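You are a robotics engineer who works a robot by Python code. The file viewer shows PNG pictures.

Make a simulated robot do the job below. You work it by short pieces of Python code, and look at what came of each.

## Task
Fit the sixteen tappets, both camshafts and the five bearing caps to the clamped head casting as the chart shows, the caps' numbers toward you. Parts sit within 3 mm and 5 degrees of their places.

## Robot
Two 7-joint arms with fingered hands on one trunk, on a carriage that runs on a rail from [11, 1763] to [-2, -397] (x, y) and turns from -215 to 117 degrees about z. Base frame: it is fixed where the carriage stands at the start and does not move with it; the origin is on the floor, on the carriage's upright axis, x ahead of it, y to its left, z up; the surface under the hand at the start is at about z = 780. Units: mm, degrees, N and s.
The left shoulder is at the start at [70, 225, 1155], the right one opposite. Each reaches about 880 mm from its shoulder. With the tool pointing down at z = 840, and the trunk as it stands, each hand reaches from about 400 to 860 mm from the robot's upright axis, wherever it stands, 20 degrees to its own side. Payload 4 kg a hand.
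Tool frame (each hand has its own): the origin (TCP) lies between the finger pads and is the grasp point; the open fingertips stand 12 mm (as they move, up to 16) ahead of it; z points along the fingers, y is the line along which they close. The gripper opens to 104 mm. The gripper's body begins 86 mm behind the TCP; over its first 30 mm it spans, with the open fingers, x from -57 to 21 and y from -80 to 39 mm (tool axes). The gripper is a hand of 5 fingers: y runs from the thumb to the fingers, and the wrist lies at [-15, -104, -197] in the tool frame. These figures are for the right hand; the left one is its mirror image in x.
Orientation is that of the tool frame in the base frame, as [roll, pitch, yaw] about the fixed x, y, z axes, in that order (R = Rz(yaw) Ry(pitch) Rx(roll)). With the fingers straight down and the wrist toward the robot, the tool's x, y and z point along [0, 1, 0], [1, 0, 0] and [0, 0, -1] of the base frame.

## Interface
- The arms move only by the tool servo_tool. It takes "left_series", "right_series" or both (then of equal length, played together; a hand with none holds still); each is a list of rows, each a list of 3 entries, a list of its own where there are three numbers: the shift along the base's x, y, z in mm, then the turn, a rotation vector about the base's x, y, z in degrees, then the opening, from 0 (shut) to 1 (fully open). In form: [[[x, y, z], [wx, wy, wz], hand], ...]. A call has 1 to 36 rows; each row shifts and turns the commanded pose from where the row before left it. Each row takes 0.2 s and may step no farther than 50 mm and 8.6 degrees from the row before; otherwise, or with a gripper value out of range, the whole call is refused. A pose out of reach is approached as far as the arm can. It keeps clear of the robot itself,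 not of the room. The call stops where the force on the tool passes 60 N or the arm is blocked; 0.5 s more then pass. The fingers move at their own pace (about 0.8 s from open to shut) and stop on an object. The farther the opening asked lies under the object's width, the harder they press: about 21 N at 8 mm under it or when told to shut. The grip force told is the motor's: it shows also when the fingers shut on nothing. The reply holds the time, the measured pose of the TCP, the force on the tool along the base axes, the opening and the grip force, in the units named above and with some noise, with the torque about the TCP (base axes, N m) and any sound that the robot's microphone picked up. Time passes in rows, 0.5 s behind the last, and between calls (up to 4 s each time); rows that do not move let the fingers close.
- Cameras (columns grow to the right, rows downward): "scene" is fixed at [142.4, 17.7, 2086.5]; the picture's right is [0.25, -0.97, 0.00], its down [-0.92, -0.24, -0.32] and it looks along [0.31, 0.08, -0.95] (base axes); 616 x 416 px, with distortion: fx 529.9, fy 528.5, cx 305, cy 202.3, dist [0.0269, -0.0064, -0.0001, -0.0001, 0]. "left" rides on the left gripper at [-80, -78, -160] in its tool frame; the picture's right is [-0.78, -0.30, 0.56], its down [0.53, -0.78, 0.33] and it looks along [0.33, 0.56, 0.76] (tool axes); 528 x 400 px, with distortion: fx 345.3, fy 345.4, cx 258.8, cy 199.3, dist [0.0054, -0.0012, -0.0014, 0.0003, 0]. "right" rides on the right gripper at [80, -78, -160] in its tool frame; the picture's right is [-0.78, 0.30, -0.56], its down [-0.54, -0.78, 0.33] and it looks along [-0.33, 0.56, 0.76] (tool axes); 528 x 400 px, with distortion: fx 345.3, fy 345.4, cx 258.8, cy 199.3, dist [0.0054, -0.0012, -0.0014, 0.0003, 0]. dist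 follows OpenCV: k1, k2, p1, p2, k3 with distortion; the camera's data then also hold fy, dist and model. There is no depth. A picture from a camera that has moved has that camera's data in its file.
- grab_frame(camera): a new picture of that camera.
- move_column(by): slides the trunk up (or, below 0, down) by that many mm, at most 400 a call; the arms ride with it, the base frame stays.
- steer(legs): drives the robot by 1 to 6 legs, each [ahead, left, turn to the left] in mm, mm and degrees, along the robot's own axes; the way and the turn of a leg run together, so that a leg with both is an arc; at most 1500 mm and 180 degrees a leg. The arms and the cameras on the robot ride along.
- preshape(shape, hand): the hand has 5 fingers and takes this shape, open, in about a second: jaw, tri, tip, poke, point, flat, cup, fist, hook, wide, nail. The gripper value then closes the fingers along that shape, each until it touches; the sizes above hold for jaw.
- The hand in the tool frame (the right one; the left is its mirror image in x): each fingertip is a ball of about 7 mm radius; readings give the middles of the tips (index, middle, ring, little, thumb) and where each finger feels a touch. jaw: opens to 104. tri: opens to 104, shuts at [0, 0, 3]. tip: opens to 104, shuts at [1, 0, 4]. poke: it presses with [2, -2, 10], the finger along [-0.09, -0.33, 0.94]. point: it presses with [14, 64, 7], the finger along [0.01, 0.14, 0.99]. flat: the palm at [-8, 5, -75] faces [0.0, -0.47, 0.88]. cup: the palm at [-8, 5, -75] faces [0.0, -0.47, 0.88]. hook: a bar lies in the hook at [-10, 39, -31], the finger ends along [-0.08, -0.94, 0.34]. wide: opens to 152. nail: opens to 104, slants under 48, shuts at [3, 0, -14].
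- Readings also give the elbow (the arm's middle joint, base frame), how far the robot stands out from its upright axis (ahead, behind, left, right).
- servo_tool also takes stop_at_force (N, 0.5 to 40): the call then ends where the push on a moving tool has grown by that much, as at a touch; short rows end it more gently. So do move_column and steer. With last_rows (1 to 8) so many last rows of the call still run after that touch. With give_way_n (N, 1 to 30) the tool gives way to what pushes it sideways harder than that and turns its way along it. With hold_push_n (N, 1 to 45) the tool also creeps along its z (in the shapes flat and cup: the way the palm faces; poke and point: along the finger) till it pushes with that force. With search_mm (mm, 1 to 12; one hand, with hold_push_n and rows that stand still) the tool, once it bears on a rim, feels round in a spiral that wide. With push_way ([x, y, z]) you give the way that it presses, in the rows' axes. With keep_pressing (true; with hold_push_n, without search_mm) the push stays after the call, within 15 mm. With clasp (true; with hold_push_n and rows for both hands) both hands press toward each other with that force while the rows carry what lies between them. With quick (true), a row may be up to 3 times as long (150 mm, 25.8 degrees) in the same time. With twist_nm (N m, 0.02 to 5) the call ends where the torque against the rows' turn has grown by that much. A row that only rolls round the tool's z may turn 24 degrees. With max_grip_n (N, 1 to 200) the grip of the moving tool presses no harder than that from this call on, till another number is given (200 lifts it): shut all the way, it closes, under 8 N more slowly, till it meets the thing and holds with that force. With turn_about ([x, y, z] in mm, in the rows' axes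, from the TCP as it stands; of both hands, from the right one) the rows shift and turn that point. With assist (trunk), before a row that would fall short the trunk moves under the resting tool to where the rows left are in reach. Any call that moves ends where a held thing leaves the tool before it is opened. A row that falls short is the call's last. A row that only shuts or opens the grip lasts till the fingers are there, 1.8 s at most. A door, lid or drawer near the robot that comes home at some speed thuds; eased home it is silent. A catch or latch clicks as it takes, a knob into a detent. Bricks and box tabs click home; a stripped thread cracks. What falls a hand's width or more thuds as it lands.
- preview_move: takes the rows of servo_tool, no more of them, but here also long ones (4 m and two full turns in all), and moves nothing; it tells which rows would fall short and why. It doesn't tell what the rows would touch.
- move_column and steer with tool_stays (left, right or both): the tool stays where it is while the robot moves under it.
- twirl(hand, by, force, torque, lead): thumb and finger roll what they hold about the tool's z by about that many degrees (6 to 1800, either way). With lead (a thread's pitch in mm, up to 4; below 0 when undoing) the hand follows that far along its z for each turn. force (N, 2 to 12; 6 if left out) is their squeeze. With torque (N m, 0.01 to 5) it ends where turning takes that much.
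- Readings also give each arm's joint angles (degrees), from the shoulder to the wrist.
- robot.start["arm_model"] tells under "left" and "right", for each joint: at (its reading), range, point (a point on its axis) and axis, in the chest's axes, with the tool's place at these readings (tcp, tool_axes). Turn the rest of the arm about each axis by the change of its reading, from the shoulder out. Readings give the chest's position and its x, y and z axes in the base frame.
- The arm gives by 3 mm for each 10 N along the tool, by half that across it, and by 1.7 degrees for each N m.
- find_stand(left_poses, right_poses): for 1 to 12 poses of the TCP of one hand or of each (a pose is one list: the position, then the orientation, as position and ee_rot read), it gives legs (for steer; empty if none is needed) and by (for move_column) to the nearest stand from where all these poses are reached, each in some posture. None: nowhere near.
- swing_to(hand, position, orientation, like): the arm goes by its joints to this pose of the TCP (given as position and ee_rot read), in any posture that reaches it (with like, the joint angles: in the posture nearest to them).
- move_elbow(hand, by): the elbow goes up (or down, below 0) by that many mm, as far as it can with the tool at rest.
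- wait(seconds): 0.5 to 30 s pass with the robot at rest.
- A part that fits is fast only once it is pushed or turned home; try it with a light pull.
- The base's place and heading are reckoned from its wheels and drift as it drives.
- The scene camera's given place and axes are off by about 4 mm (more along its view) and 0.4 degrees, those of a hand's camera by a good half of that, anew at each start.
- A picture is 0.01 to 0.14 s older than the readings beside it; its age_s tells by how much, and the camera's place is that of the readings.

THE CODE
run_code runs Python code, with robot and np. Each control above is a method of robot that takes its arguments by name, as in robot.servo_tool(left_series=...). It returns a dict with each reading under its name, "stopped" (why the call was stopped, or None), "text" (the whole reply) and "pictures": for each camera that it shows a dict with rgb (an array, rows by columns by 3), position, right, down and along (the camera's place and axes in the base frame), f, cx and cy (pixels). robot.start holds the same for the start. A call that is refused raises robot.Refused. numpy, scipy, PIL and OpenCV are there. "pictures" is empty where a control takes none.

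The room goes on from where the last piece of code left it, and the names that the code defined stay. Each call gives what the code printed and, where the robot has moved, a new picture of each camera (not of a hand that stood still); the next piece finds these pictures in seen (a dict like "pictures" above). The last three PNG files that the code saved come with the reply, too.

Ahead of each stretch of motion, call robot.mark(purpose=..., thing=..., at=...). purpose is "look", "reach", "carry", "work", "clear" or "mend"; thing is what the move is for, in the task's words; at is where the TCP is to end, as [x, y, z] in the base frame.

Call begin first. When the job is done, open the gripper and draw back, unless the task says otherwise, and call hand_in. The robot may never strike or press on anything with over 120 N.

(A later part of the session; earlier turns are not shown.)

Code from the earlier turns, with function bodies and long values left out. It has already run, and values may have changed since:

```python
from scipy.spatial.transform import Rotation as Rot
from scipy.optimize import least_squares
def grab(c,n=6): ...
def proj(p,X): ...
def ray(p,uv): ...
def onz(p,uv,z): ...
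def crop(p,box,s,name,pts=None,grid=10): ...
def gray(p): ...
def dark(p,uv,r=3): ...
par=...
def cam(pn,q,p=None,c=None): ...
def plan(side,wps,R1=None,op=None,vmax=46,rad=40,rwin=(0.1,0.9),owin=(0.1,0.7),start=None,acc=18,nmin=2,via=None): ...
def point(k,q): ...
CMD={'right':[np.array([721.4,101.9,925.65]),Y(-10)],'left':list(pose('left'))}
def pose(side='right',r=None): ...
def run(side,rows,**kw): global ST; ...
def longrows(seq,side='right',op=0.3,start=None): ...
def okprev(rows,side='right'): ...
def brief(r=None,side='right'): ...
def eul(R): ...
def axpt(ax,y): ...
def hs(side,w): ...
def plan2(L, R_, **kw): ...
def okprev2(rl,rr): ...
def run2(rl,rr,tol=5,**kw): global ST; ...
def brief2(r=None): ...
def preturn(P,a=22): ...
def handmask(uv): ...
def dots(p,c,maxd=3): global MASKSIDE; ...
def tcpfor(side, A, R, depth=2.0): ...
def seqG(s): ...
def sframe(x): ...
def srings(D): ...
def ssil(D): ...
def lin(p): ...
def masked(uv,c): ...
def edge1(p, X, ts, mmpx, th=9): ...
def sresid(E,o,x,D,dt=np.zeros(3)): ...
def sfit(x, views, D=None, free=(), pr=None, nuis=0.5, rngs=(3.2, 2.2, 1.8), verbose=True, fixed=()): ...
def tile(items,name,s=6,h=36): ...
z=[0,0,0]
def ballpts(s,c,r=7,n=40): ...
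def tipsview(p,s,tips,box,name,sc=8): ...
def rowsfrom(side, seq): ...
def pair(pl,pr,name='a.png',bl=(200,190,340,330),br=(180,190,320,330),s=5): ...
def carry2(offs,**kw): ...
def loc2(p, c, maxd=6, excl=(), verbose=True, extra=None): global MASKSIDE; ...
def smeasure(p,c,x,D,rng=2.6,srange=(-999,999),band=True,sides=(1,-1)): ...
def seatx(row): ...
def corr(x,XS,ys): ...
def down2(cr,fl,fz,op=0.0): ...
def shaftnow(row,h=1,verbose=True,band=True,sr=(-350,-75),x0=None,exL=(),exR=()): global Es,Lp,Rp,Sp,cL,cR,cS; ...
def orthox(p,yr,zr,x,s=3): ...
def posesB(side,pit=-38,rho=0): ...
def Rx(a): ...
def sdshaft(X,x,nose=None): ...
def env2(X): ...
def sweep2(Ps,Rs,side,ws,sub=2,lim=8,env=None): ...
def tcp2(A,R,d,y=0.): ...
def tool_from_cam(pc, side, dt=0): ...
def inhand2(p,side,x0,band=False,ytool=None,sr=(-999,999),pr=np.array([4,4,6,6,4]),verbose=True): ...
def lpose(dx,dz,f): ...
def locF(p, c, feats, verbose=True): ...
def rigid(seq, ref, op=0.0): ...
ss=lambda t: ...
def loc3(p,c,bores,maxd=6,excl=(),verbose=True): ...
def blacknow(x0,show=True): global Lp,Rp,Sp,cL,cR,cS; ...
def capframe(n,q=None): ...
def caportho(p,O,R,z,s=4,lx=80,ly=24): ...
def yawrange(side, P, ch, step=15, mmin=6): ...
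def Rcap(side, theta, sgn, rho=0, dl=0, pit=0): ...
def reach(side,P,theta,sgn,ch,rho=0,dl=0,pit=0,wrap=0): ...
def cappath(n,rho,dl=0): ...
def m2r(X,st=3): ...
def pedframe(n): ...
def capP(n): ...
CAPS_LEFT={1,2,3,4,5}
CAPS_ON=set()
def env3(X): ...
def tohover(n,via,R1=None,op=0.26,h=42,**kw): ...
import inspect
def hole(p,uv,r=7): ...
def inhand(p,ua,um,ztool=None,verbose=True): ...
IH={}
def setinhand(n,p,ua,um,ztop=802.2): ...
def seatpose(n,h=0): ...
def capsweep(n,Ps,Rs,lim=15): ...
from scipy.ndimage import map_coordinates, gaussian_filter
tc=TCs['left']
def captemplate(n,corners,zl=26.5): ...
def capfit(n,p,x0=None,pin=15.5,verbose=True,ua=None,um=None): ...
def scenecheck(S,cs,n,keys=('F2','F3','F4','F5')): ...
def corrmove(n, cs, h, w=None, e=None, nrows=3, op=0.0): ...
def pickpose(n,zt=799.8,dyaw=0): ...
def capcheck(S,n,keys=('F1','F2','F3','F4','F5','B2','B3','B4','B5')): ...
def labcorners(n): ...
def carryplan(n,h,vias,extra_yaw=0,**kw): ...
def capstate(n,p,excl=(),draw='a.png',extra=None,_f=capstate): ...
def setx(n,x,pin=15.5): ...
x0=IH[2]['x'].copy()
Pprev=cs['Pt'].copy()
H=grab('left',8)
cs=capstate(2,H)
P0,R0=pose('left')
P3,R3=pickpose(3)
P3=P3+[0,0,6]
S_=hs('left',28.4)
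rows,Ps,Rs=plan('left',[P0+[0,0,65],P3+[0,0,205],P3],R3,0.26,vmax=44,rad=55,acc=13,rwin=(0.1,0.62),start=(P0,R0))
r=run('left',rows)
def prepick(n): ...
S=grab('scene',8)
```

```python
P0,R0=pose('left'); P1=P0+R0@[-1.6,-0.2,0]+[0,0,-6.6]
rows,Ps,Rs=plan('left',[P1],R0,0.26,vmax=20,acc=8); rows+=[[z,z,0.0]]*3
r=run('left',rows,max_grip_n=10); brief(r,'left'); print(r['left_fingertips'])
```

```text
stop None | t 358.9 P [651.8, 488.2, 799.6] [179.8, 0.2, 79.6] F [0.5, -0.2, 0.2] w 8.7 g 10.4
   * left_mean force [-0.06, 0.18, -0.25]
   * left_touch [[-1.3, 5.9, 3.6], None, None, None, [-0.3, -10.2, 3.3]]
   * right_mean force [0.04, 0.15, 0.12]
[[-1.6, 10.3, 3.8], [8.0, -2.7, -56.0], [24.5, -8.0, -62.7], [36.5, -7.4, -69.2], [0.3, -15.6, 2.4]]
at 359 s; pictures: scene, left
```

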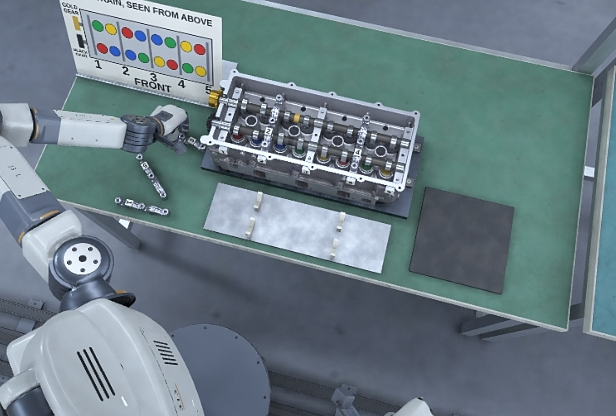

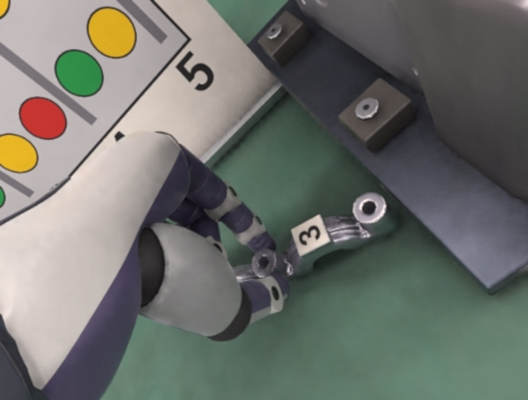

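```python
src=inspect.getsource(setinhand).replace('+[1,0]','+[0.3,0]'); exec(src)
src=inspect.getsource(captemplate).replace('-[1,0]','-[0.3,0]'); exec(src)
_cf='''
def capfit(n,p,x0=None,pin=15.5,verbose=True,ua=None,um=None):
    ih=IH[n]; p['g']=gray(p); g=gaussian_filter(p['g'],.6); c=ih['O0']+ih['R0']@[0,0,pin]
    a=dark(p,ih['a'] if ua is None else ua,9); a=dark(p,a,9); m=dark(p,ih['m']-[.3,0] if um is None else um,5)
    def fr(x):
        R_=ih['R0']@Rot.from_rotvec(np.radians(x[3:6])).as_matrix(); return c+x[:3]-R_@[0,0,pin],R_
    def f(x,ph=1):
        O,R_=fr(x); U=proj(tc,O+np.array([ih['Xa'],ih['Xm']])@R_.T)
        res=[(U[0]-a)/.4,(U[1]-m)/1.,x[:3]/[.3,.25,.15],[x[3]/.1,x[4]/1.,x[5]/5]]
        if ph:
            U=proj(tc,O+ih['X']@R_.T); J=map_coordinates(g,[U[:,1],U[:,0]],order=1); k=ih['inner']
            A=np.polyfit(J[k],ih['I'][k],1); res.append((np.polyval(A,J)-ih['I'])/np.where(k,40,400))
        return np.concatenate(res)
    x=least_squares(f,np.zeros(6) if x0 is None else x0,args=(0,)).x
    s=least_squares(f,x,jac='3-point'); x=s.x
    sd=np.sqrt(np.diag(np.linalg.inv(s.jac.T@s.jac)))
    ih['O'],ih['R']=fr(x); ih['x']=x
    if verbose: print('capfit',x.round(2),'sd',sd.round(2),'res',s.fun[:4].round(1),'rms',np.sqrt(np.mean(s.fun[10:][ih['inner']]**2)).round(2),'a',a.round(2),'m',m.round(2))
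    return x
'''
exec(_cf)
G3=grab('left',8); r=robot.wait(seconds=0.5); print(r['left_fingertips'])
ih=setinhand(3,G3,(365,201),(262,261)); LC=labcorners(3); captemplate(3,LC); capfit(3,G3)
crop(G3,(240,170,400,290),6,'a.png',pts=list(LC)+[ih['a'],ih['m']])
P1,R1,ang=carryplan(3,12.5,None); P0,R0=pose('left'); print(P1,ang,eul(R1),P0)
rows,Ps,Rs=plan('left',[P0+[0,6,40],P0+[0,22,215],np.array([P1[0],P1[1],1015]),P1],R1,0.0,vmax=44,rad=45,acc=10,rwin=(0.2,0.8))
print(len(rows),capsweep(3,Ps,Rs,25),sweep2(Ps,Rs,'left',12,env=env3,lim=25),okprev(rows+longrows([(P1+[0,0,-13],R1)],'left',0.0,start=(P1,R1)),'left')); print(Ps.round())
```

```text
[[-1.6, 10.3, 3.8], [7.8, -1.6, -59.5], [25.2, -6.7, -64.9], [36.4, -6.0, -70.3], [0.3, -15.6, 2.4]]
cap in tool [[-64.21  -6.67  -4.35]
 [ -2.28  -3.05  -4.47]] len 62.0 yaw 3.35
label corners in cap frame [[-40.6, -7.9, 26.5], [-40.6, 8.2, 26.5], [-22.6, 8.2, 26.5], [-22.6, -7.9, 26.5]]
capfit [ 0.  0. -0. -0. -0.  0.] sd [0.2  0.16 0.14 0.1  0.54 0.36] res [-0.  -0.  -0.1 -0. ] rms 0.05 a [368.66 207.84] m [264.49 262.18]
[683.27721701 131.29672396 960.15490633] -76.56094500555893 [-180.0, 0.0, 3.25] [650.73  488.509 799.199]
20 {'table': (4.4, 0), 'plate': (3.6, 0), 'plates': (11.6, 19), 'front': (8.1, 19), 'ped': (3.4, 19), 'gold': (0.6, 19), 'black': (0.5, 19), 'gears': (19.5, 4)} {'table': (10.3, 0), 'ped': (18.7, 19), 'gold': (14.0, 19), 'black': (17.3, 19), 'cap3': (-3.7, 0)} True
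[[ 651.  489.  799.]
 [ 651.  489.  805.]
 [ 651.  492.  820.]
 [ 651.  494.  844.]
 [ 651.  498.  876.]
 [ 651.  501.  915.]
 [ 651.  505.  953.]
 [ 651.  505.  992.]
 [ 654.  475. 1014.]
 [ 657.  437. 1014.]
 [ 660.  398. 1014.]
 [ 664.  360. 1015.]
 [ 667.  321. 1015.]
 [ 670.  282. 1015.]
 [ 674.  244. 1015.]
 [ 677.  205. 1015.]
 [ 680.  167. 1014.]
 [ 683.  139. 1001.]
 [ 683.  132.  980.]
 [ 683.  131.  965.]
 [ 683.  131.  960.]]
at 359 s; pictures: scene, a.png
```

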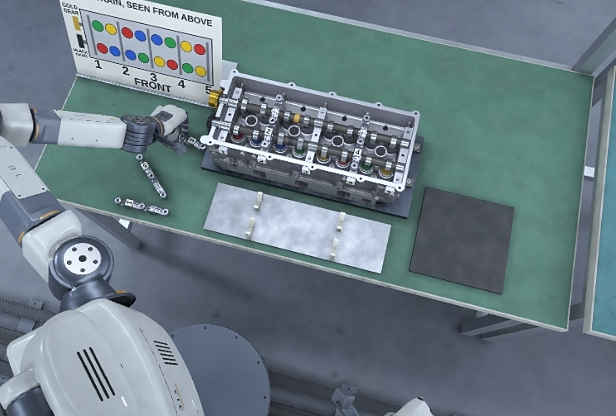

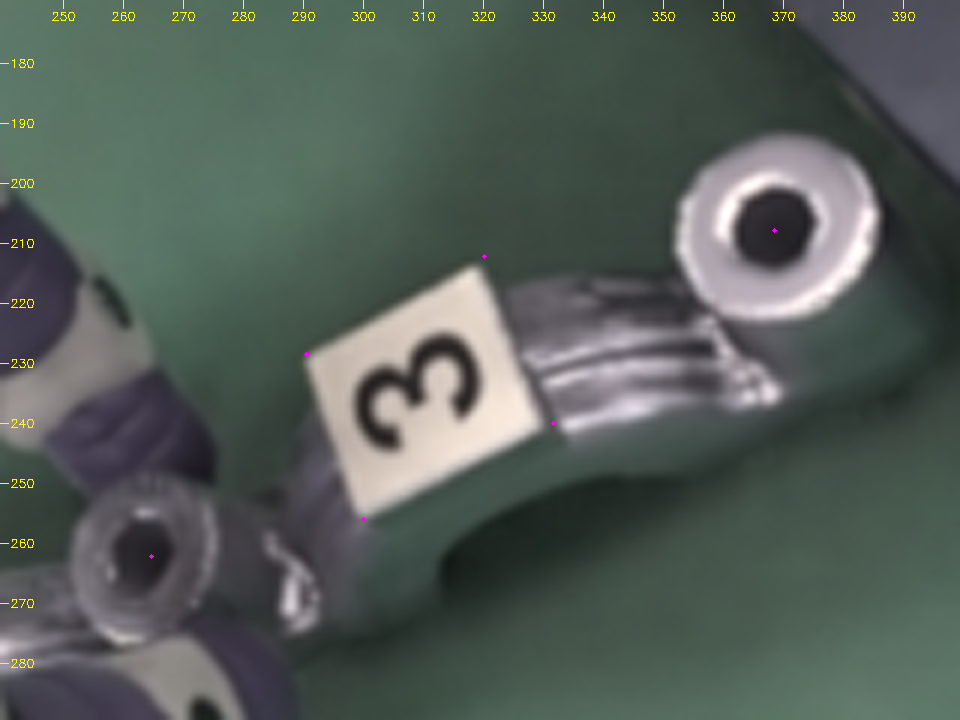

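```python
def refine(n,ra,rm,zread=None):
    # reference from the boss outlines: height from the known length and the reading
    ih=IH[n]; d=ray(tc,np.array([ra,rm],float)); ez=ih['R'][:,2]; c=tc['position']
    def at(zt):
        m=c+d[1]*(zt-c[2])/d[1][2]; a=c+d[0]*((m-c)@ez)/(d[0]@ez); return a,m
    zs=np.linspace(-12,8,201); L=np.array([np.linalg.norm(np.subtract(*at(q))) for q in zs]); zl=np.interp(63.05,L,zs)
    zr=ih['T'][1][2] if zread is None else zread; zt=(zl+zr)/2; a,m=at(zt)
    ex=(m-a)/np.linalg.norm(m-a); ih['R']=np.c_[ex,np.cross(ez,ex),ez]; ih['O']=(a+m)/2+ex*31.53-21.7*ez
    print('z by length',zl.round(2),'by reading',round(zr,2),'m',m.round(2),'yaw',np.degrees(np.arctan2(ex[1],ex[0])).round(2))
refine(3,(369.0,207.4),(263.4,262.5),zread=-3.2)
LC=labcorners(3); captemplate(3,LC); capfit(3,G3)
crop(G3,(240,170,400,290),6,'b.png',pts=list(LC))
P1,R1,ang=carryplan(3,12.5,None,extra_yaw=-0.8); P1=P1+[-0.5,0,0]; print(P1,eul(R1))
rows,Ps,Rs=plan('left',[P0+[0,6,40],P0+[0,24,215],np.array([P1[0],P1[1],1015]),P1],R1,0.0,vmax=44,rad=45,acc=10,rwin=(0.2,0.8))
if okprev(rows,'left'):
    robot.mark(purpose='carry',thing='bearing cap 3',at=m2r(seatpose(3)[0]).round(1).tolist())
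    r=run('left',rows); brief(r,'left'); print(r['left_fingertips']); CAPS_LEFT.discard(3)
    H=grab('left',8); S=grab('scene',8); capfit(3,H,IH[3]['x'],ua=(366,204)); cs=capstate(3,H); scenecheck(S,cs,3,keys=('F1','F2','F3','F4','F5'))
```

```text
z by length -4.62 by reading -3.2 m [-1.17 -2.53 -3.91] yaw 3.42
label corners in cap frame [[-40.6, -7.9, 26.5], [-40.6, 8.2, 26.5], [-22.6, 8.2, 26.5], [-22.6, -7.9, 26.5]]
capfit [ 0.  0. -0. -0.  0. -0.] sd [0.2  0.16 0.14 0.1  0.54 0.36] res [-0.  -0.  -0.1 -0. ] rms 0.05 a [368.66 207.84] m [264.49 262.18]
[681.78036732 131.75881429 960.71218899] [-180.0, 0.0, 2.52]
stop None | t 363.8 P [684.7, 130.1, 960.2] [179.7, 0.0, 2.4] F [0.3, 0.1, -0.2] w 9.2 g 9.9
   * left_touch [[-2.2, 5.5, 4.1], None, None, None, [-1.7, -10.2, 2.4]]
[[-1.6, 10.3, 3.8], [7.8, -1.6, -59.5], [25.2, -3.2, -65.2], [36.4, -6.0, -70.3], [-1.8, -15.2, 3.5]]
capfit [-0.52 -0.32  0.1  -0.01 -0.2   4.42] sd [0.19 0.16 0.14 0.1  0.54 0.37] res [-0.5  0.8 -4.2 -1.6] rms 0.2 a [365.9  199.67] m [269.66 263.77]
loc L [ 0.79 -0.15  0.13 -0.   -0.   -0.04] ['P5', 'F3', 'F4'] [-0.0, 0.0, -0.1, 0.1, 0.2, -0.1]
cap base vs seat [ 2.11  1.49 11.77] rot [ 0.06 -0.36  3.63] a [ 2.2 -2.5 11.4] b [ 2.   5.5 12.2]
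dot offs [[0.17, -0.07], [0.06, 0.07], [0.12, 0.05], [0.13, 0.07], [-0.02, -0.01]]
scene: a-hole pred [310.37 151.76] seen [310.15 151.77] mm diff [-0.16  0.49  0.  ]
  triangulated minus fit [-0.07  0.29  0.59] gap [-0.29  0.15 -0.11]
at 364 s; pictures: scene, left, b.png, a.png
```

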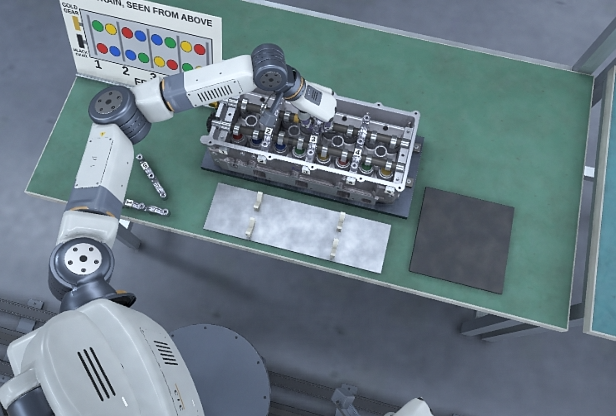

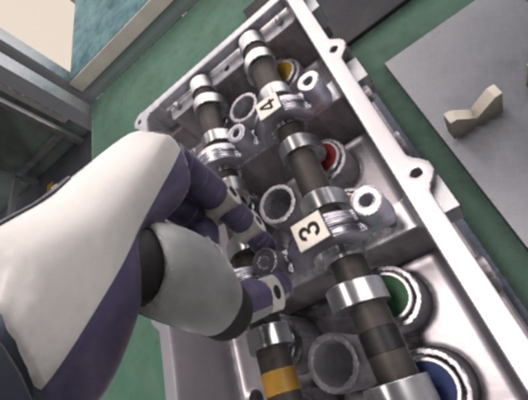

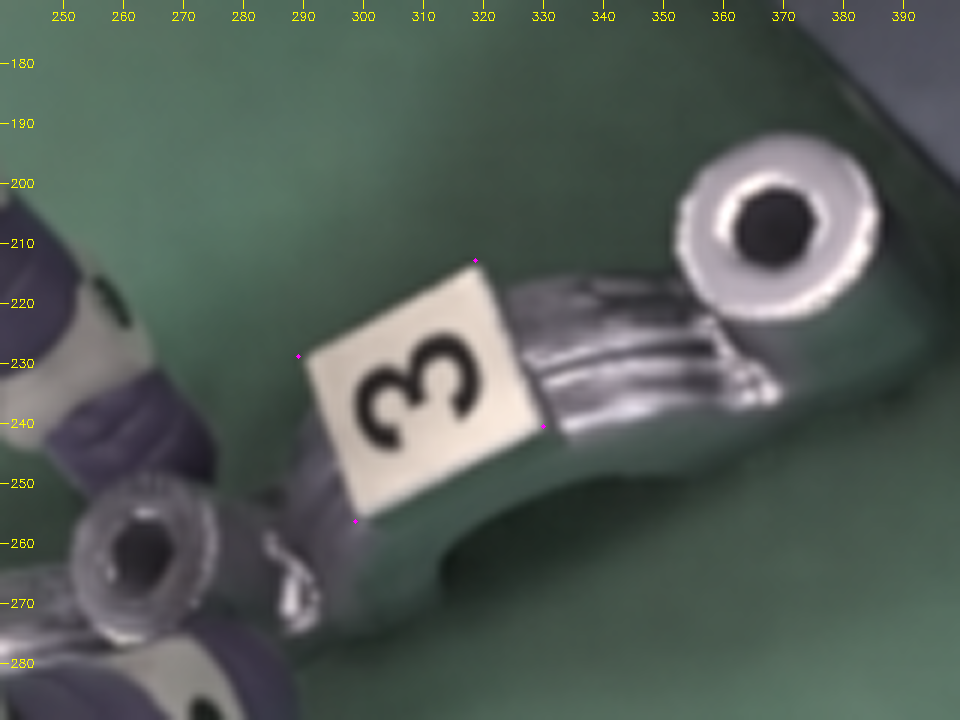

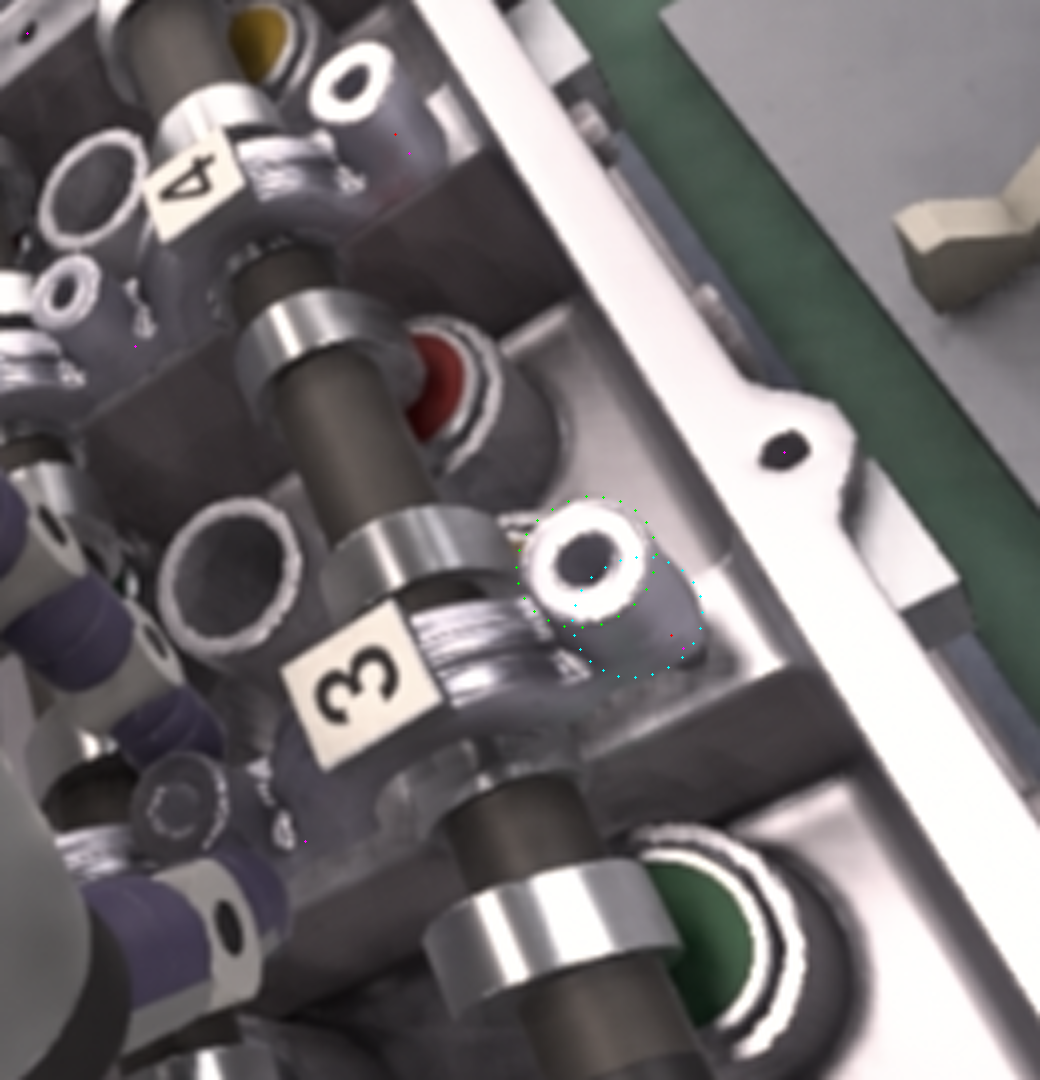

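```python
exec(_cf.replace('(U[1]-m)/1.,','(U[1]-m)/(1. if um is not None else 50.),'))
capfit(3,H,IH[3]['x'],ua=(366,200)); cs=capstate(3,H,draw=None); scenecheck(S,cs,3,keys=('F1','F2','F3','F4','F5'))
rows=corrmove(3,cs,7.8,w=[0,0,cs['w'][2]],e=cs['e']+[0,0.2,0.3],nrows=3)
r=run('left',rows); brief(r,'left'); print(r['left_fingertips'])
H=grab('left',8); S=grab('scene',8); capfit(3,H,IH[3]['x'],ua=(366,200)); cs=capstate(3,H); scenecheck(S,cs,3,keys=('F1','F2','F3','F4','F5'))
```

```text
capfit [-0.39 -0.2   0.05 -0.01 -0.58  4.38] sd [0.19 0.17 0.14 0.1  0.55 0.38] res [-0.5  1.4 -0.1 -0. ] rms 0.2 a [365.9  199.67] m [269.66 263.77]
loc L [ 0.79 -0.15  0.13 -0.   -0.   -0.04] ['P5', 'F3', 'F4'] [-0.0, 0.0, -0.1, 0.1, 0.2, -0.1]
cap base vs seat [ 2.34  1.38 11.83] rot [ 0.06 -0.74  3.58] a [ 2.5 -2.6 11. ] b [ 2.2  5.3 12.6]
dot offs [[0.17, -0.07], [0.06, 0.07], [0.12, 0.05], [0.13, 0.07], [-0.02, -0.01]]
scene: a-hole pred [310.41 151.8 ] seen [310.15 151.77] mm diff [-0.09  0.59 -0.  ]
  triangulated minus fit [-0.09  0.38  0.77] gap [-0.28  0.14 -0.1 ]
dP [-2.53 -1.66 -4.33]
stop None | t 364.6 P [680.5, 129.4, 955.1] [179.8, 0.0, -1.4] F [-0.4, -0.1, -0.9] w 9.2 g 9.8
   * left_touch [[-1.8, 5.6, 4.1], None, None, None, [-0.6, -10.4, 2.8]]
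[[-1.6, 10.3, 3.8], [7.8, -1.6, -59.5], [25.2, -3.2, -65.2], [36.4, -6.0, -70.3], [-1.8, -15.2, 3.5]]
capfit [-0.35 -0.23  0.05 -0.01 -0.63  4.46] sd [0.19 0.17 0.14 0.1  0.55 0.38] res [-0.4  1.4 -0.  -0. ] rms 0.21 a [365.76 199.64] m [265.26 263.52]
loc L [ 0.81 -0.73  0.86 -0.01  0.01 -0.01] ['P5', 'F3', 'F4'] [-0.1, 0.1, -0.1, 0.0, 0.2, -0.2]
cap base vs seat [-0.29  0.39  7.94] rot [ 0.05 -0.79 -0.07] a [-0.3  0.5  7.1] b [-0.3  0.3  8.8]
dot offs [[0.15, -0.05], [0.06, 0.06], [0.12, 0.05], [0.13, 0.07], [-0.02, -0.0]]
scene: a-hole pred [308.81 153.25] seen [308.66 153.3 ] mm diff [-0.21  0.31  0.  ]
  triangulated minus fit [-0.03  0.15  0.29] gap [-0.27  0.15 -0.1 ]
at 365 s; pictures: scene, left, a.png
```

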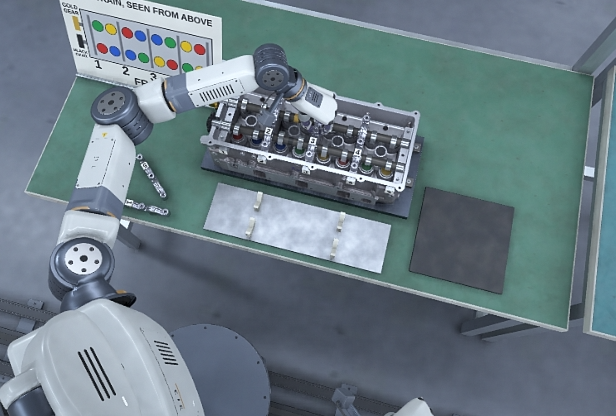

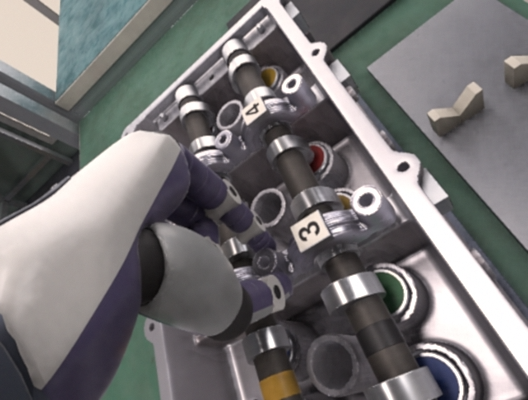

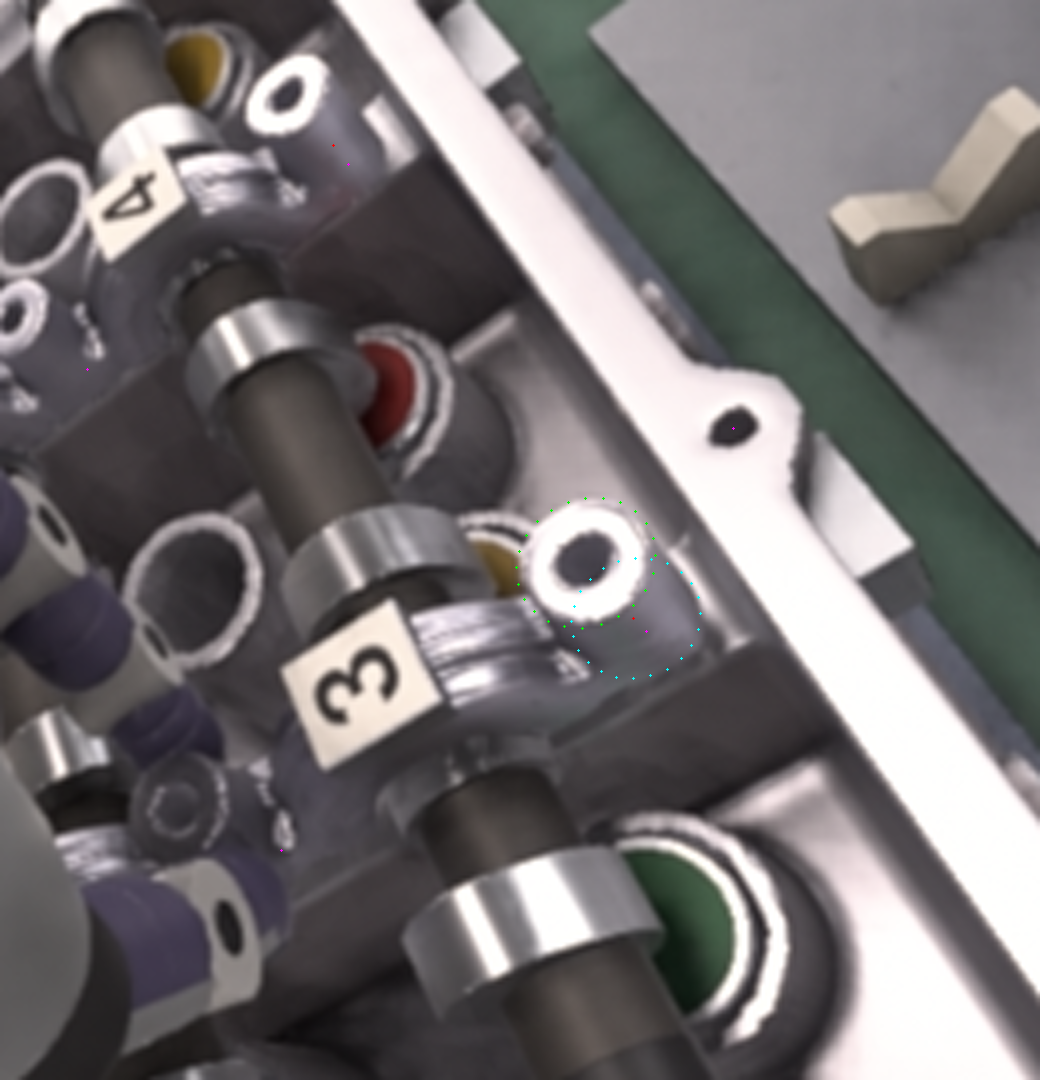

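```python
rows=[[[0.2,-0.3,-1.0],z,0.0]]+[[[0,0,-1.7],z,0.0]]*7
Pprev=cs['Pt'].copy(); Cxy=CMD['left'][0][:2]+[0.2,-0.3]
r=run('left',rows,stop_at_force=4); brief(r,'left'); print(r['left_fingertips'],r['left_ft_torque']); CMD['left'][0][:2]=Cxy
H=grab('left',8); S=grab('scene',8); capfit(3,H,IH[3]['x'],ua=(366,200)); cs=capstate(3,H); scenecheck(S,cs,3,keys=('F1','F2','F3','F4','F5')); print(cs['Pt']-Pprev)
```

```text
resync [ 1.5 -0.8  4.7]
stop stopped in row 8 (left hand): the force on the tool changed by as much as was asked; the commanded pose now lies on the row's line, as far along as the tool got | t 366.8 P [681.0, 129.0, 948.2] [179.7, 0.0, -1.3] F [1.1, -0.3, 0.3] w 9.7 g 10.0
   * left_touch [[-1.5, 6.0, 3.4], None, None, None, [-2.0, -10.7, 2.5]]
   * stopped in row 8 (left hand) the force on the tool changed by as much as was asked; the commanded pose now lies on the row's line, as far along as the tool got
[[-1.6, 10.3, 3.8], [7.8, -1.6, -59.5], [25.2, -3.2, -65.2], [36.4, -6.0, -70.3], [-2.1, -16.3, 2.6]] [0.0, -0.01, 0.03]
capfit [-0.37 -0.29  0.05 -0.01 -0.25  4.76] sd [0.19 0.17 0.14 0.1  0.55 0.39] res [-0.5  1.9  0.  -0. ] rms 0.23 a [365.25 198.78] m [263.81 264.09]
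loc L [ 0.56  0.15 -0.05 -0.01 -0.01 -0.07] ['P5', 'F3', 'F4'] [-0.1, -0.0, -0.2, 0.1, 0.3, -0.1]
cap base vs seat [-0.14  0.91 -0.15] rot [ 0.01 -0.39  0.34] a [-0.1  0.5 -0.6] b [-0.1  1.3  0.3]
dot offs [[0.18, -0.07], [0.06, 0.06], [0.13, 0.05], [0.13, 0.07], [-0.01, -0.01]]
scene: a-hole pred [308.8  154.44] seen [308.66 154.53] mm diff [-0.31  0.26  0.  ]
  triangulated minus fit [-0.02  0.09  0.17] gap [-0.31  0.17 -0.11]
[ 0.28150789  0.46126725 -8.08633896]
at 367 s; pictures: scene, left, a.png
```

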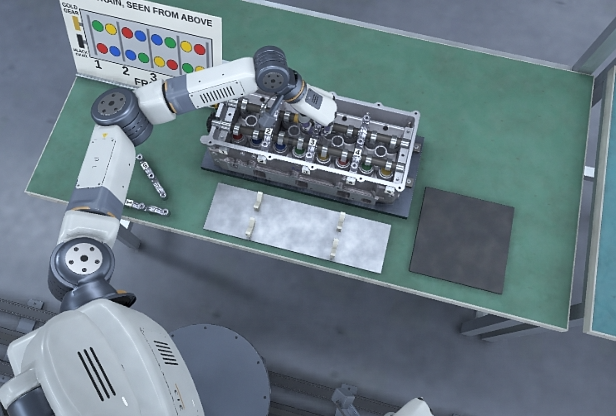

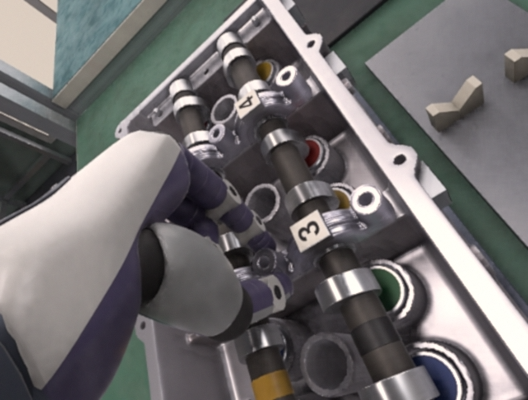

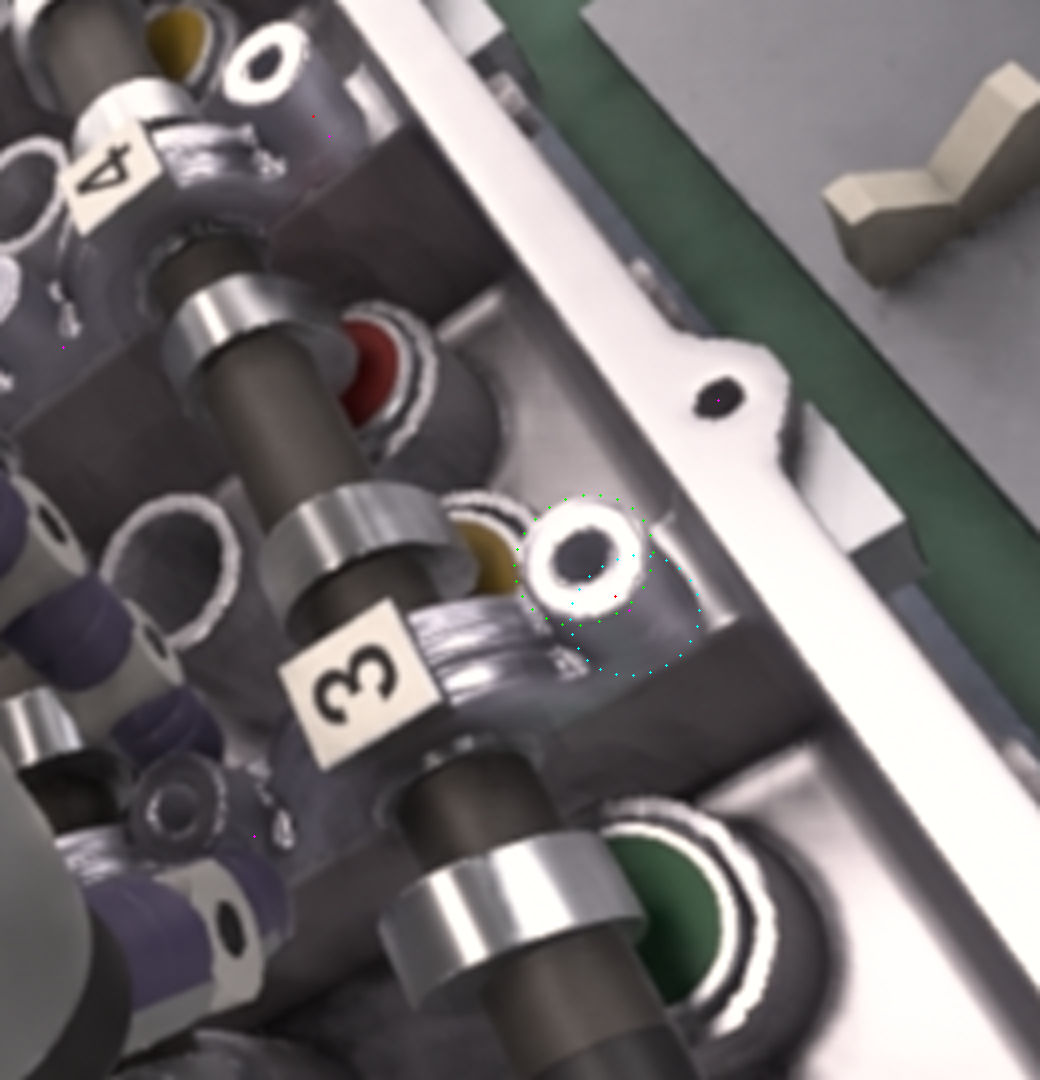

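```python
CAPS_ON.add(3)
P0,R0=pose('left'); P1g,R1g=pickpose(1,zt=802.6); P1h=P1g+[0,0,6]
rows,Ps,Rs=plan('left',[P0+[0,0,66],np.array([560,400,1010.]),P1h+[0,0,110],P1h],R1g,0.26,vmax=46,rad=55,acc=13,rwin=(0.1,0.8),start=(P0,R0))
for r_ in rows: r_[2]=0.26
print(len(rows),sweep2(list(Ps)+[P1h-[0,0,8]],list(Rs)+[R1g],'left',28.4,env=env3,lim=25),okprev(rows+[[[0,0,-8],z,0.26]],'left')); print(Ps.round()); print(eul(R1g))
print(robot.preview_move(left_series=rows)['text'][:900])
```

```text
19 {'table': (8.7, 19), 'ped': (13.3, 0), 'tube': (21.6, 0), 'gold': (10.0, 0), 'black': (7.3, 0), 'cap1': (4.1, 19), 'cap3': (2.7, 0), 'cap5': (22.1, 19)} True
[[ 679.  130.  948.]
 [ 679.  130.  956.]
 [ 679.  131.  975.]
 [ 674.  143. 1002.]
 [ 658.  178. 1013.]
 [ 642.  215. 1013.]
 [ 626.  251. 1012.]
 [ 609.  288. 1012.]
 [ 593.  325. 1011.]
 [ 577.  362. 1010.]
 [ 557.  396. 1004.]
 [ 534.  427.  990.]
 [ 509.  453.  972.]
 [ 485.  479.  954.]
 [ 461.  504.  934.]
 [ 443.  522.  902.]
 [ 438.  527.  863.]
 [ 438.  527.  834.]
 [ 438.  527.  815.]
 [ 438.  527.  809.]]
[180.0, 0.0, -89.62]
every row is in reach
left fingertips at the last pose, as now bent (base frame): [[429.0, 530.0, 804.0], [441.0, 520.0, 867.0], [444.0, 503.0, 873.0], [446.0, 491.0, 878.0], [455.0, 530.0, 805.0]]
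at 367 s; pictures: scene
```

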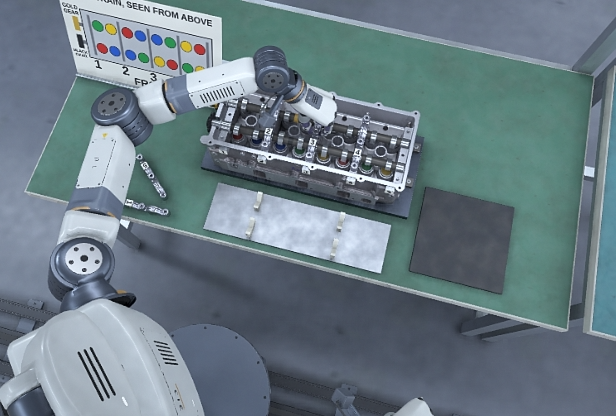

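```python
def pressrelease(n,op=0.26):
    P0,_=pose('left')
    robot.mark(purpose='work',thing=f'bearing cap {n}',at=P0.round(1).tolist())
    r=run('left',[[[0,0,-2.5],z,0.0],[z,z,0.0]]); brief(r,'left')
    robot.mark(purpose='clear',thing=f'bearing cap {n}',at=(P0+[0,0,50]).round(1).tolist())
    r=run('left',[[[0,0,2.5],z,0.1],[z,z,op]]); brief(r,'left')
pressrelease(3)
robot.mark(purpose='reach',thing='bearing cap 1',at=P1g.round(1).tolist())
r=run('left',rows); brief(r,'left'); print(r['left_fingertips'],r['left_joint angles'])
K1,T1=prepick(1); S=grab('scene',8); capcheck(S,3,keys=('F2','F3','F4','F5','B2','B3','B4','B5'))
```

```text
stop None | t 367.2 P [680.9, 129.0, 947.8] [179.6, 0.0, -1.2] F [0.3, -0.4, 2.6] w 9.7 g 10.2
   * left_touch [[-1.7, 6.8, 4.5], None, None, None, [-2.5, -10.7, 3.0]]
stop None | t 368.6 P [680.9, 129.0, 947.7] [179.7, 0.1, -1.3] F [-0.3, -0.2, 1.0] w 25.4 g 0.1
stop None | t 372.8 P [439.2, 527.0, 808.6] [179.7, 0.2, -89.9] F [-0.7, 0.2, -0.6] w 25.3 g 0.1
[[-0.2, 20.7, 4.9], [8.9, -4.0, -48.7], [25.2, -7.3, -56.7], [36.1, -8.0, -61.6], [-0.1, -21.9, 2.8]] [43.1, 106.8, -88.7, 117.4, 114.9, -68.8, -137.2]
[[361.4, 209.8], [265.8, 267.1]] [361.6 206.8] [267.2 265.2] [[-60.2, 1.1, 6.9], [2.4, 0.0, 6.7]] len 62.7 yaw -1.0
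cap 3 holes off (x,y) a/m/b [[-0.8, 0.6], [-0.6, 0.7], [-1.1, 0.8]]
at 373 s; pictures: scene, left
```

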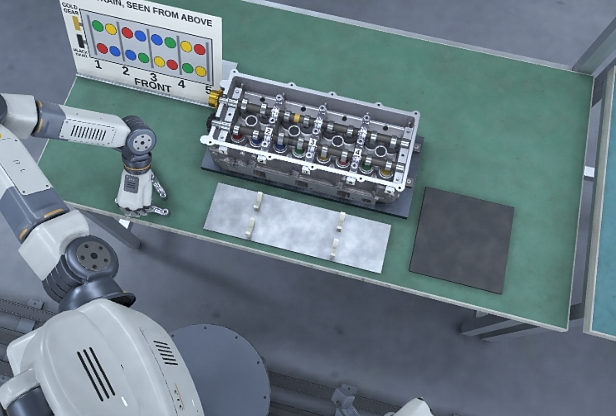

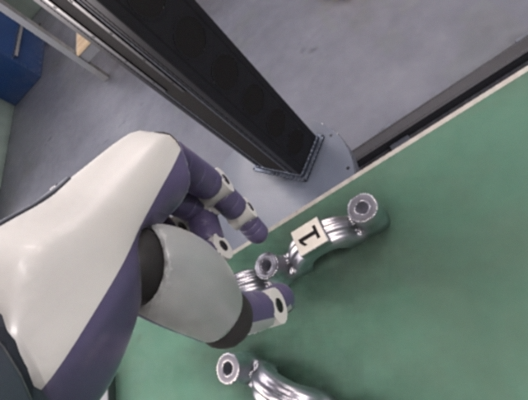

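```python
P0,R0=pose('left'); P1=P0+R0@[3.0,1.2,0]+[0,0,-7.3]
rows,Ps,Rs=plan('left',[P1],R0,0.26,vmax=20,acc=8); rows+=[[z,z,0.0]]*3
r=run('left',rows,max_grip_n=10); brief(r,'left'); print(r['left_fingertips'])
```

```text
stop None | t 375.2 P [438.2, 524.9, 800.9] [179.7, 0.2, -89.9] F [-0.1, 0.0, 0.0] w 11.4 g 10.0
   * left_mean force [0.12, 0.05, -0.32]
   * left_touch [[-2.0, 8.4, 4.3], None, None, None, [0.1, -7.5, 3.0]]
   * right_mean force [-0.06, -0.03, -0.03]
[[-2.2, 12.0, 3.6], [9.8, -4.6, -55.2], [24.9, -7.2, -62.9], [36.1, -7.0, -67.4], [-0.2, -14.2, 2.6]]
at 375 s; pictures: scene, left
```

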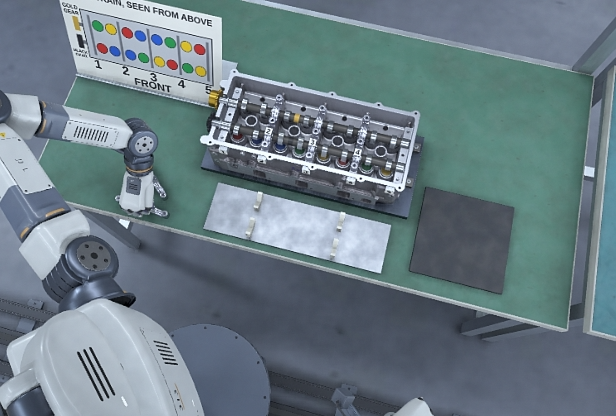

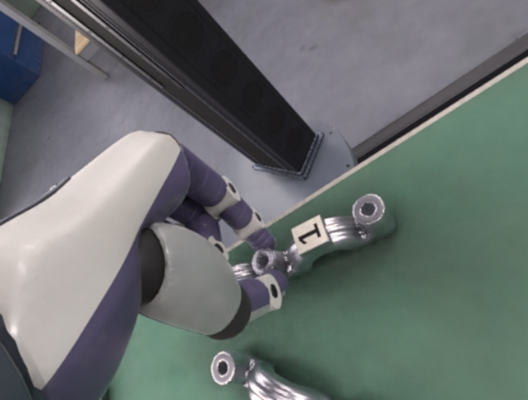

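```python
G1=grab('left',8)
ih=setinhand(1,G1,(364,205),(264,263)); LC=labcorners(1)
crop(G1,(240,170,400,290),6,'a.png',pts=list(LC)+[ih['a'],ih['m']])
print(tool_from_cam(cam(None,par,G1,'L'),'left')[0])
```

```text
cap in tool [[-63.18  -5.04  -0.68]
 [ -0.47  -0.28  -0.88]] len 62.9 yaw 4.34
[438.9955681  527.04933074 801.31958303]
at 375 s; pictures: a.png
```

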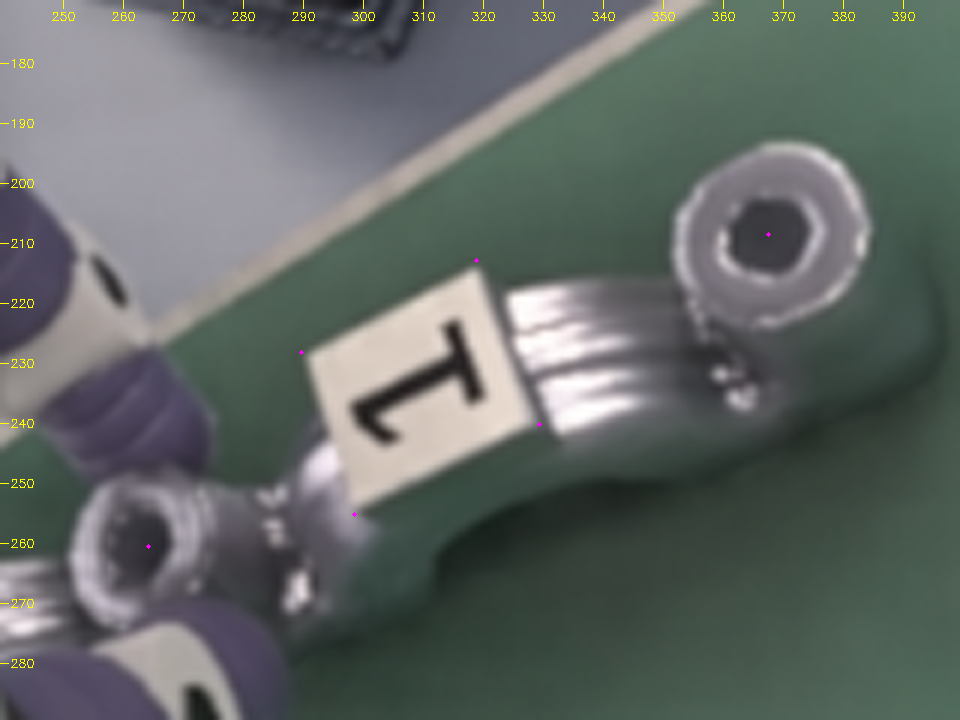

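```python
refine(1,(368.2,208.5),(263.3,261.1),zread=-0.8)
LC=labcorners(1); captemplate(1,LC); capfit(1,G1)
P1,R1,ang=carryplan(1,16.5,None,extra_yaw=-2.5); P0,R0=pose('left'); print(P1,ang,eul(R1),P0)
rows,Ps,Rs=plan('left',[P0+[0,0,110],np.array([560,480,1018.]),np.array([P1[0],P1[1],1022]),P1],R1,0.0,vmax=40,rad=45,acc=10,rwin=(0.12,0.8))
print(len(rows),capsweep(1,Ps,Rs,25),sweep2(Ps,Rs,'left',12,env=env3,lim=25)); print(Ps.round())
Pd,Rd=seatpose(1,0); print('at seat',sweep2([Pd+[0,0,16],Pd],[Rd,Rd],'left',12,env=env3,sub=4,lim=12),sweep2([Pd+[0,0,16],Pd],[Rd,Rd],'left',20,env=env3,sub=4,lim=12))
okprev(rows+longrows([(P1+[0,0,-18],R1)],'left',0.0,start=(P1,R1)),'left')
```

```text
z by length -2.78 by reading -0.8 m [-0.31 -0.72 -1.79] yaw 4.38
label corners in cap frame [[-40.6, -7.9, 26.5], [-40.6, 8.2, 26.5], [-22.6, 8.2, 26.5], [-22.6, -7.9, 26.5]]
capfit [-0. -0. -0. -0.  0. -0.] sd [0.21 0.16 0.14 0.1  0.56 0.37] res [ 0.  0. -0. -0.] rms 0.05 a [367.58 208.66] m [264.41 260.72]
[682.50441708 348.45133468 966.82519613] 91.45452689933894 [-180.0, 0.0, 1.84] [436.817 524.468 801.301]
20 {'table': (3.3, 0), 'plates': (14.7, 19), 'front': (10.7, 19), 'left': (7.4, 19), 'ped': (7.5, 19), 'gold': (1.7, 19), 'black': (1.4, 19), 'gears': (21.5, 19)} {'table': (12.0, 0), 'left': (13.8, 19), 'gold': (20.3, 19), 'black': (20.4, 19), 'cap1': (-5.4, 0), 'gears': (12.0, 19)}
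[[ 437.  524.  801.]
 [ 437.  524.  807.]
 [ 437.  524.  819.]
 [ 437.  524.  839.]
 [ 437.  524.  867.]
 [ 441.  523.  896.]
 [ 454.  518.  923.]
 [ 474.  511.  944.]
 [ 496.  503.  962.]
 [ 518.  495.  981.]
 [ 540.  487.  999.]
 [ 562.  473. 1012.]
 [ 584.  453. 1018.]
 [ 605.  432. 1019.]
 [ 625.  410. 1020.]
 [ 646.  388. 1021.]
 [ 666.  366. 1019.]
 [ 680.  352. 1002.]
 [ 682.  349.  983.]
 [ 683.  348.  971.]
 [ 683.  348.  967.]]
at seat {'left': (-2.7, 0), 'ped': (8.8, 0), 'gold': (10.1, 0), 'black': (11.8, 0), 'gears': (4.4, 0)} {'left': (-2.8, 0), 'ped': (10.0, 0), 'gold': (8.5, 0), 'black': (10.5, 0), 'gears': (1.6, 0)}
at 375 s; pictures: scene
```

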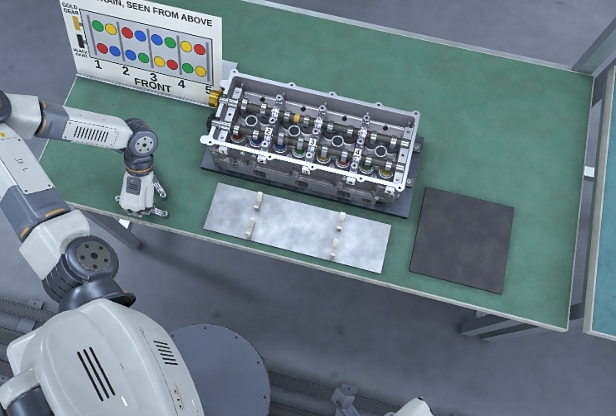

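```python
P1=P1+[0,-0.5,0]
rows,Ps,Rs=plan('left',[P0+[0,0,110],np.array([560,480,1018.]),np.array([P1[0],P1[1],1022]),P1],R1,0.0,vmax=40,rad=45,acc=10,rwin=(0.12,0.8))
robot.mark(purpose='carry',thing='bearing cap 1',at=m2r(seatpose(1)[0]).round(1).tolist())
r=run('left',rows); brief(r,'left'); print(r['left_fingertips']); CAPS_LEFT.discard(1)
H=grab('left',8); S=grab('scene',8); capfit(1,H,IH[1]['x'],ua=(366,204)); cs=capstate(1,H); scenecheck(S,cs,1,keys=('F1','F2','F3','F4','F5'))
```

```text
stop None | t 379.7 P [683.6, 348.2, 967.3] [179.8, 0.2, 1.1] F [0.2, 0.6, -0.7] w 10.8 g 10.0
   * left_touch [[-0.9, 7.1, 3.9], None, None, None, [-0.8, -9.2, 3.4]]
[[-0.9, 11.7, 4.3], [8.7, -2.4, -59.2], [25.6, -4.8, -65.9], [36.4, -6.3, -70.3], [-1.4, -14.6, 3.1]]
capfit [-0.26 -0.35  0.06 -0.02 -0.34  6.6 ] sd [0.19 0.16 0.14 0.1  0.56 0.38] res [-0.1  1.3 -0.  -0. ] rms 0.17 a [362.2  197.04] m [264.63 261.74]
loc L [ 0.09 -0.45  0.34  0.01 -0.01  0.02] ['B1', 'F1', 'F2'] [-0.0, 0.1, -0.0, -0.1, 0.1, 0.0]
cap base vs seat [ 2.15  2.5  15.95] rot [ 0.13 -0.33  3.72] a [ 2.3 -1.6 15.6] b [ 2.   6.6 16.3]
dot offs [[0.09, -0.09], [0.05, 0.06], [0.14, 0.05], [0.12, 0.07], [-0.02, -0.0]]
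scene: a-hole pred [220.2  129.51] seen [220.34 129.48] mm diff [ 0.16 -0.3   0.  ]
  triangulated minus fit [ 0.03 -0.15 -0.29] gap [ 0.22 -0.09  0.07]
at 380 s; pictures: scene, left, a.png
```

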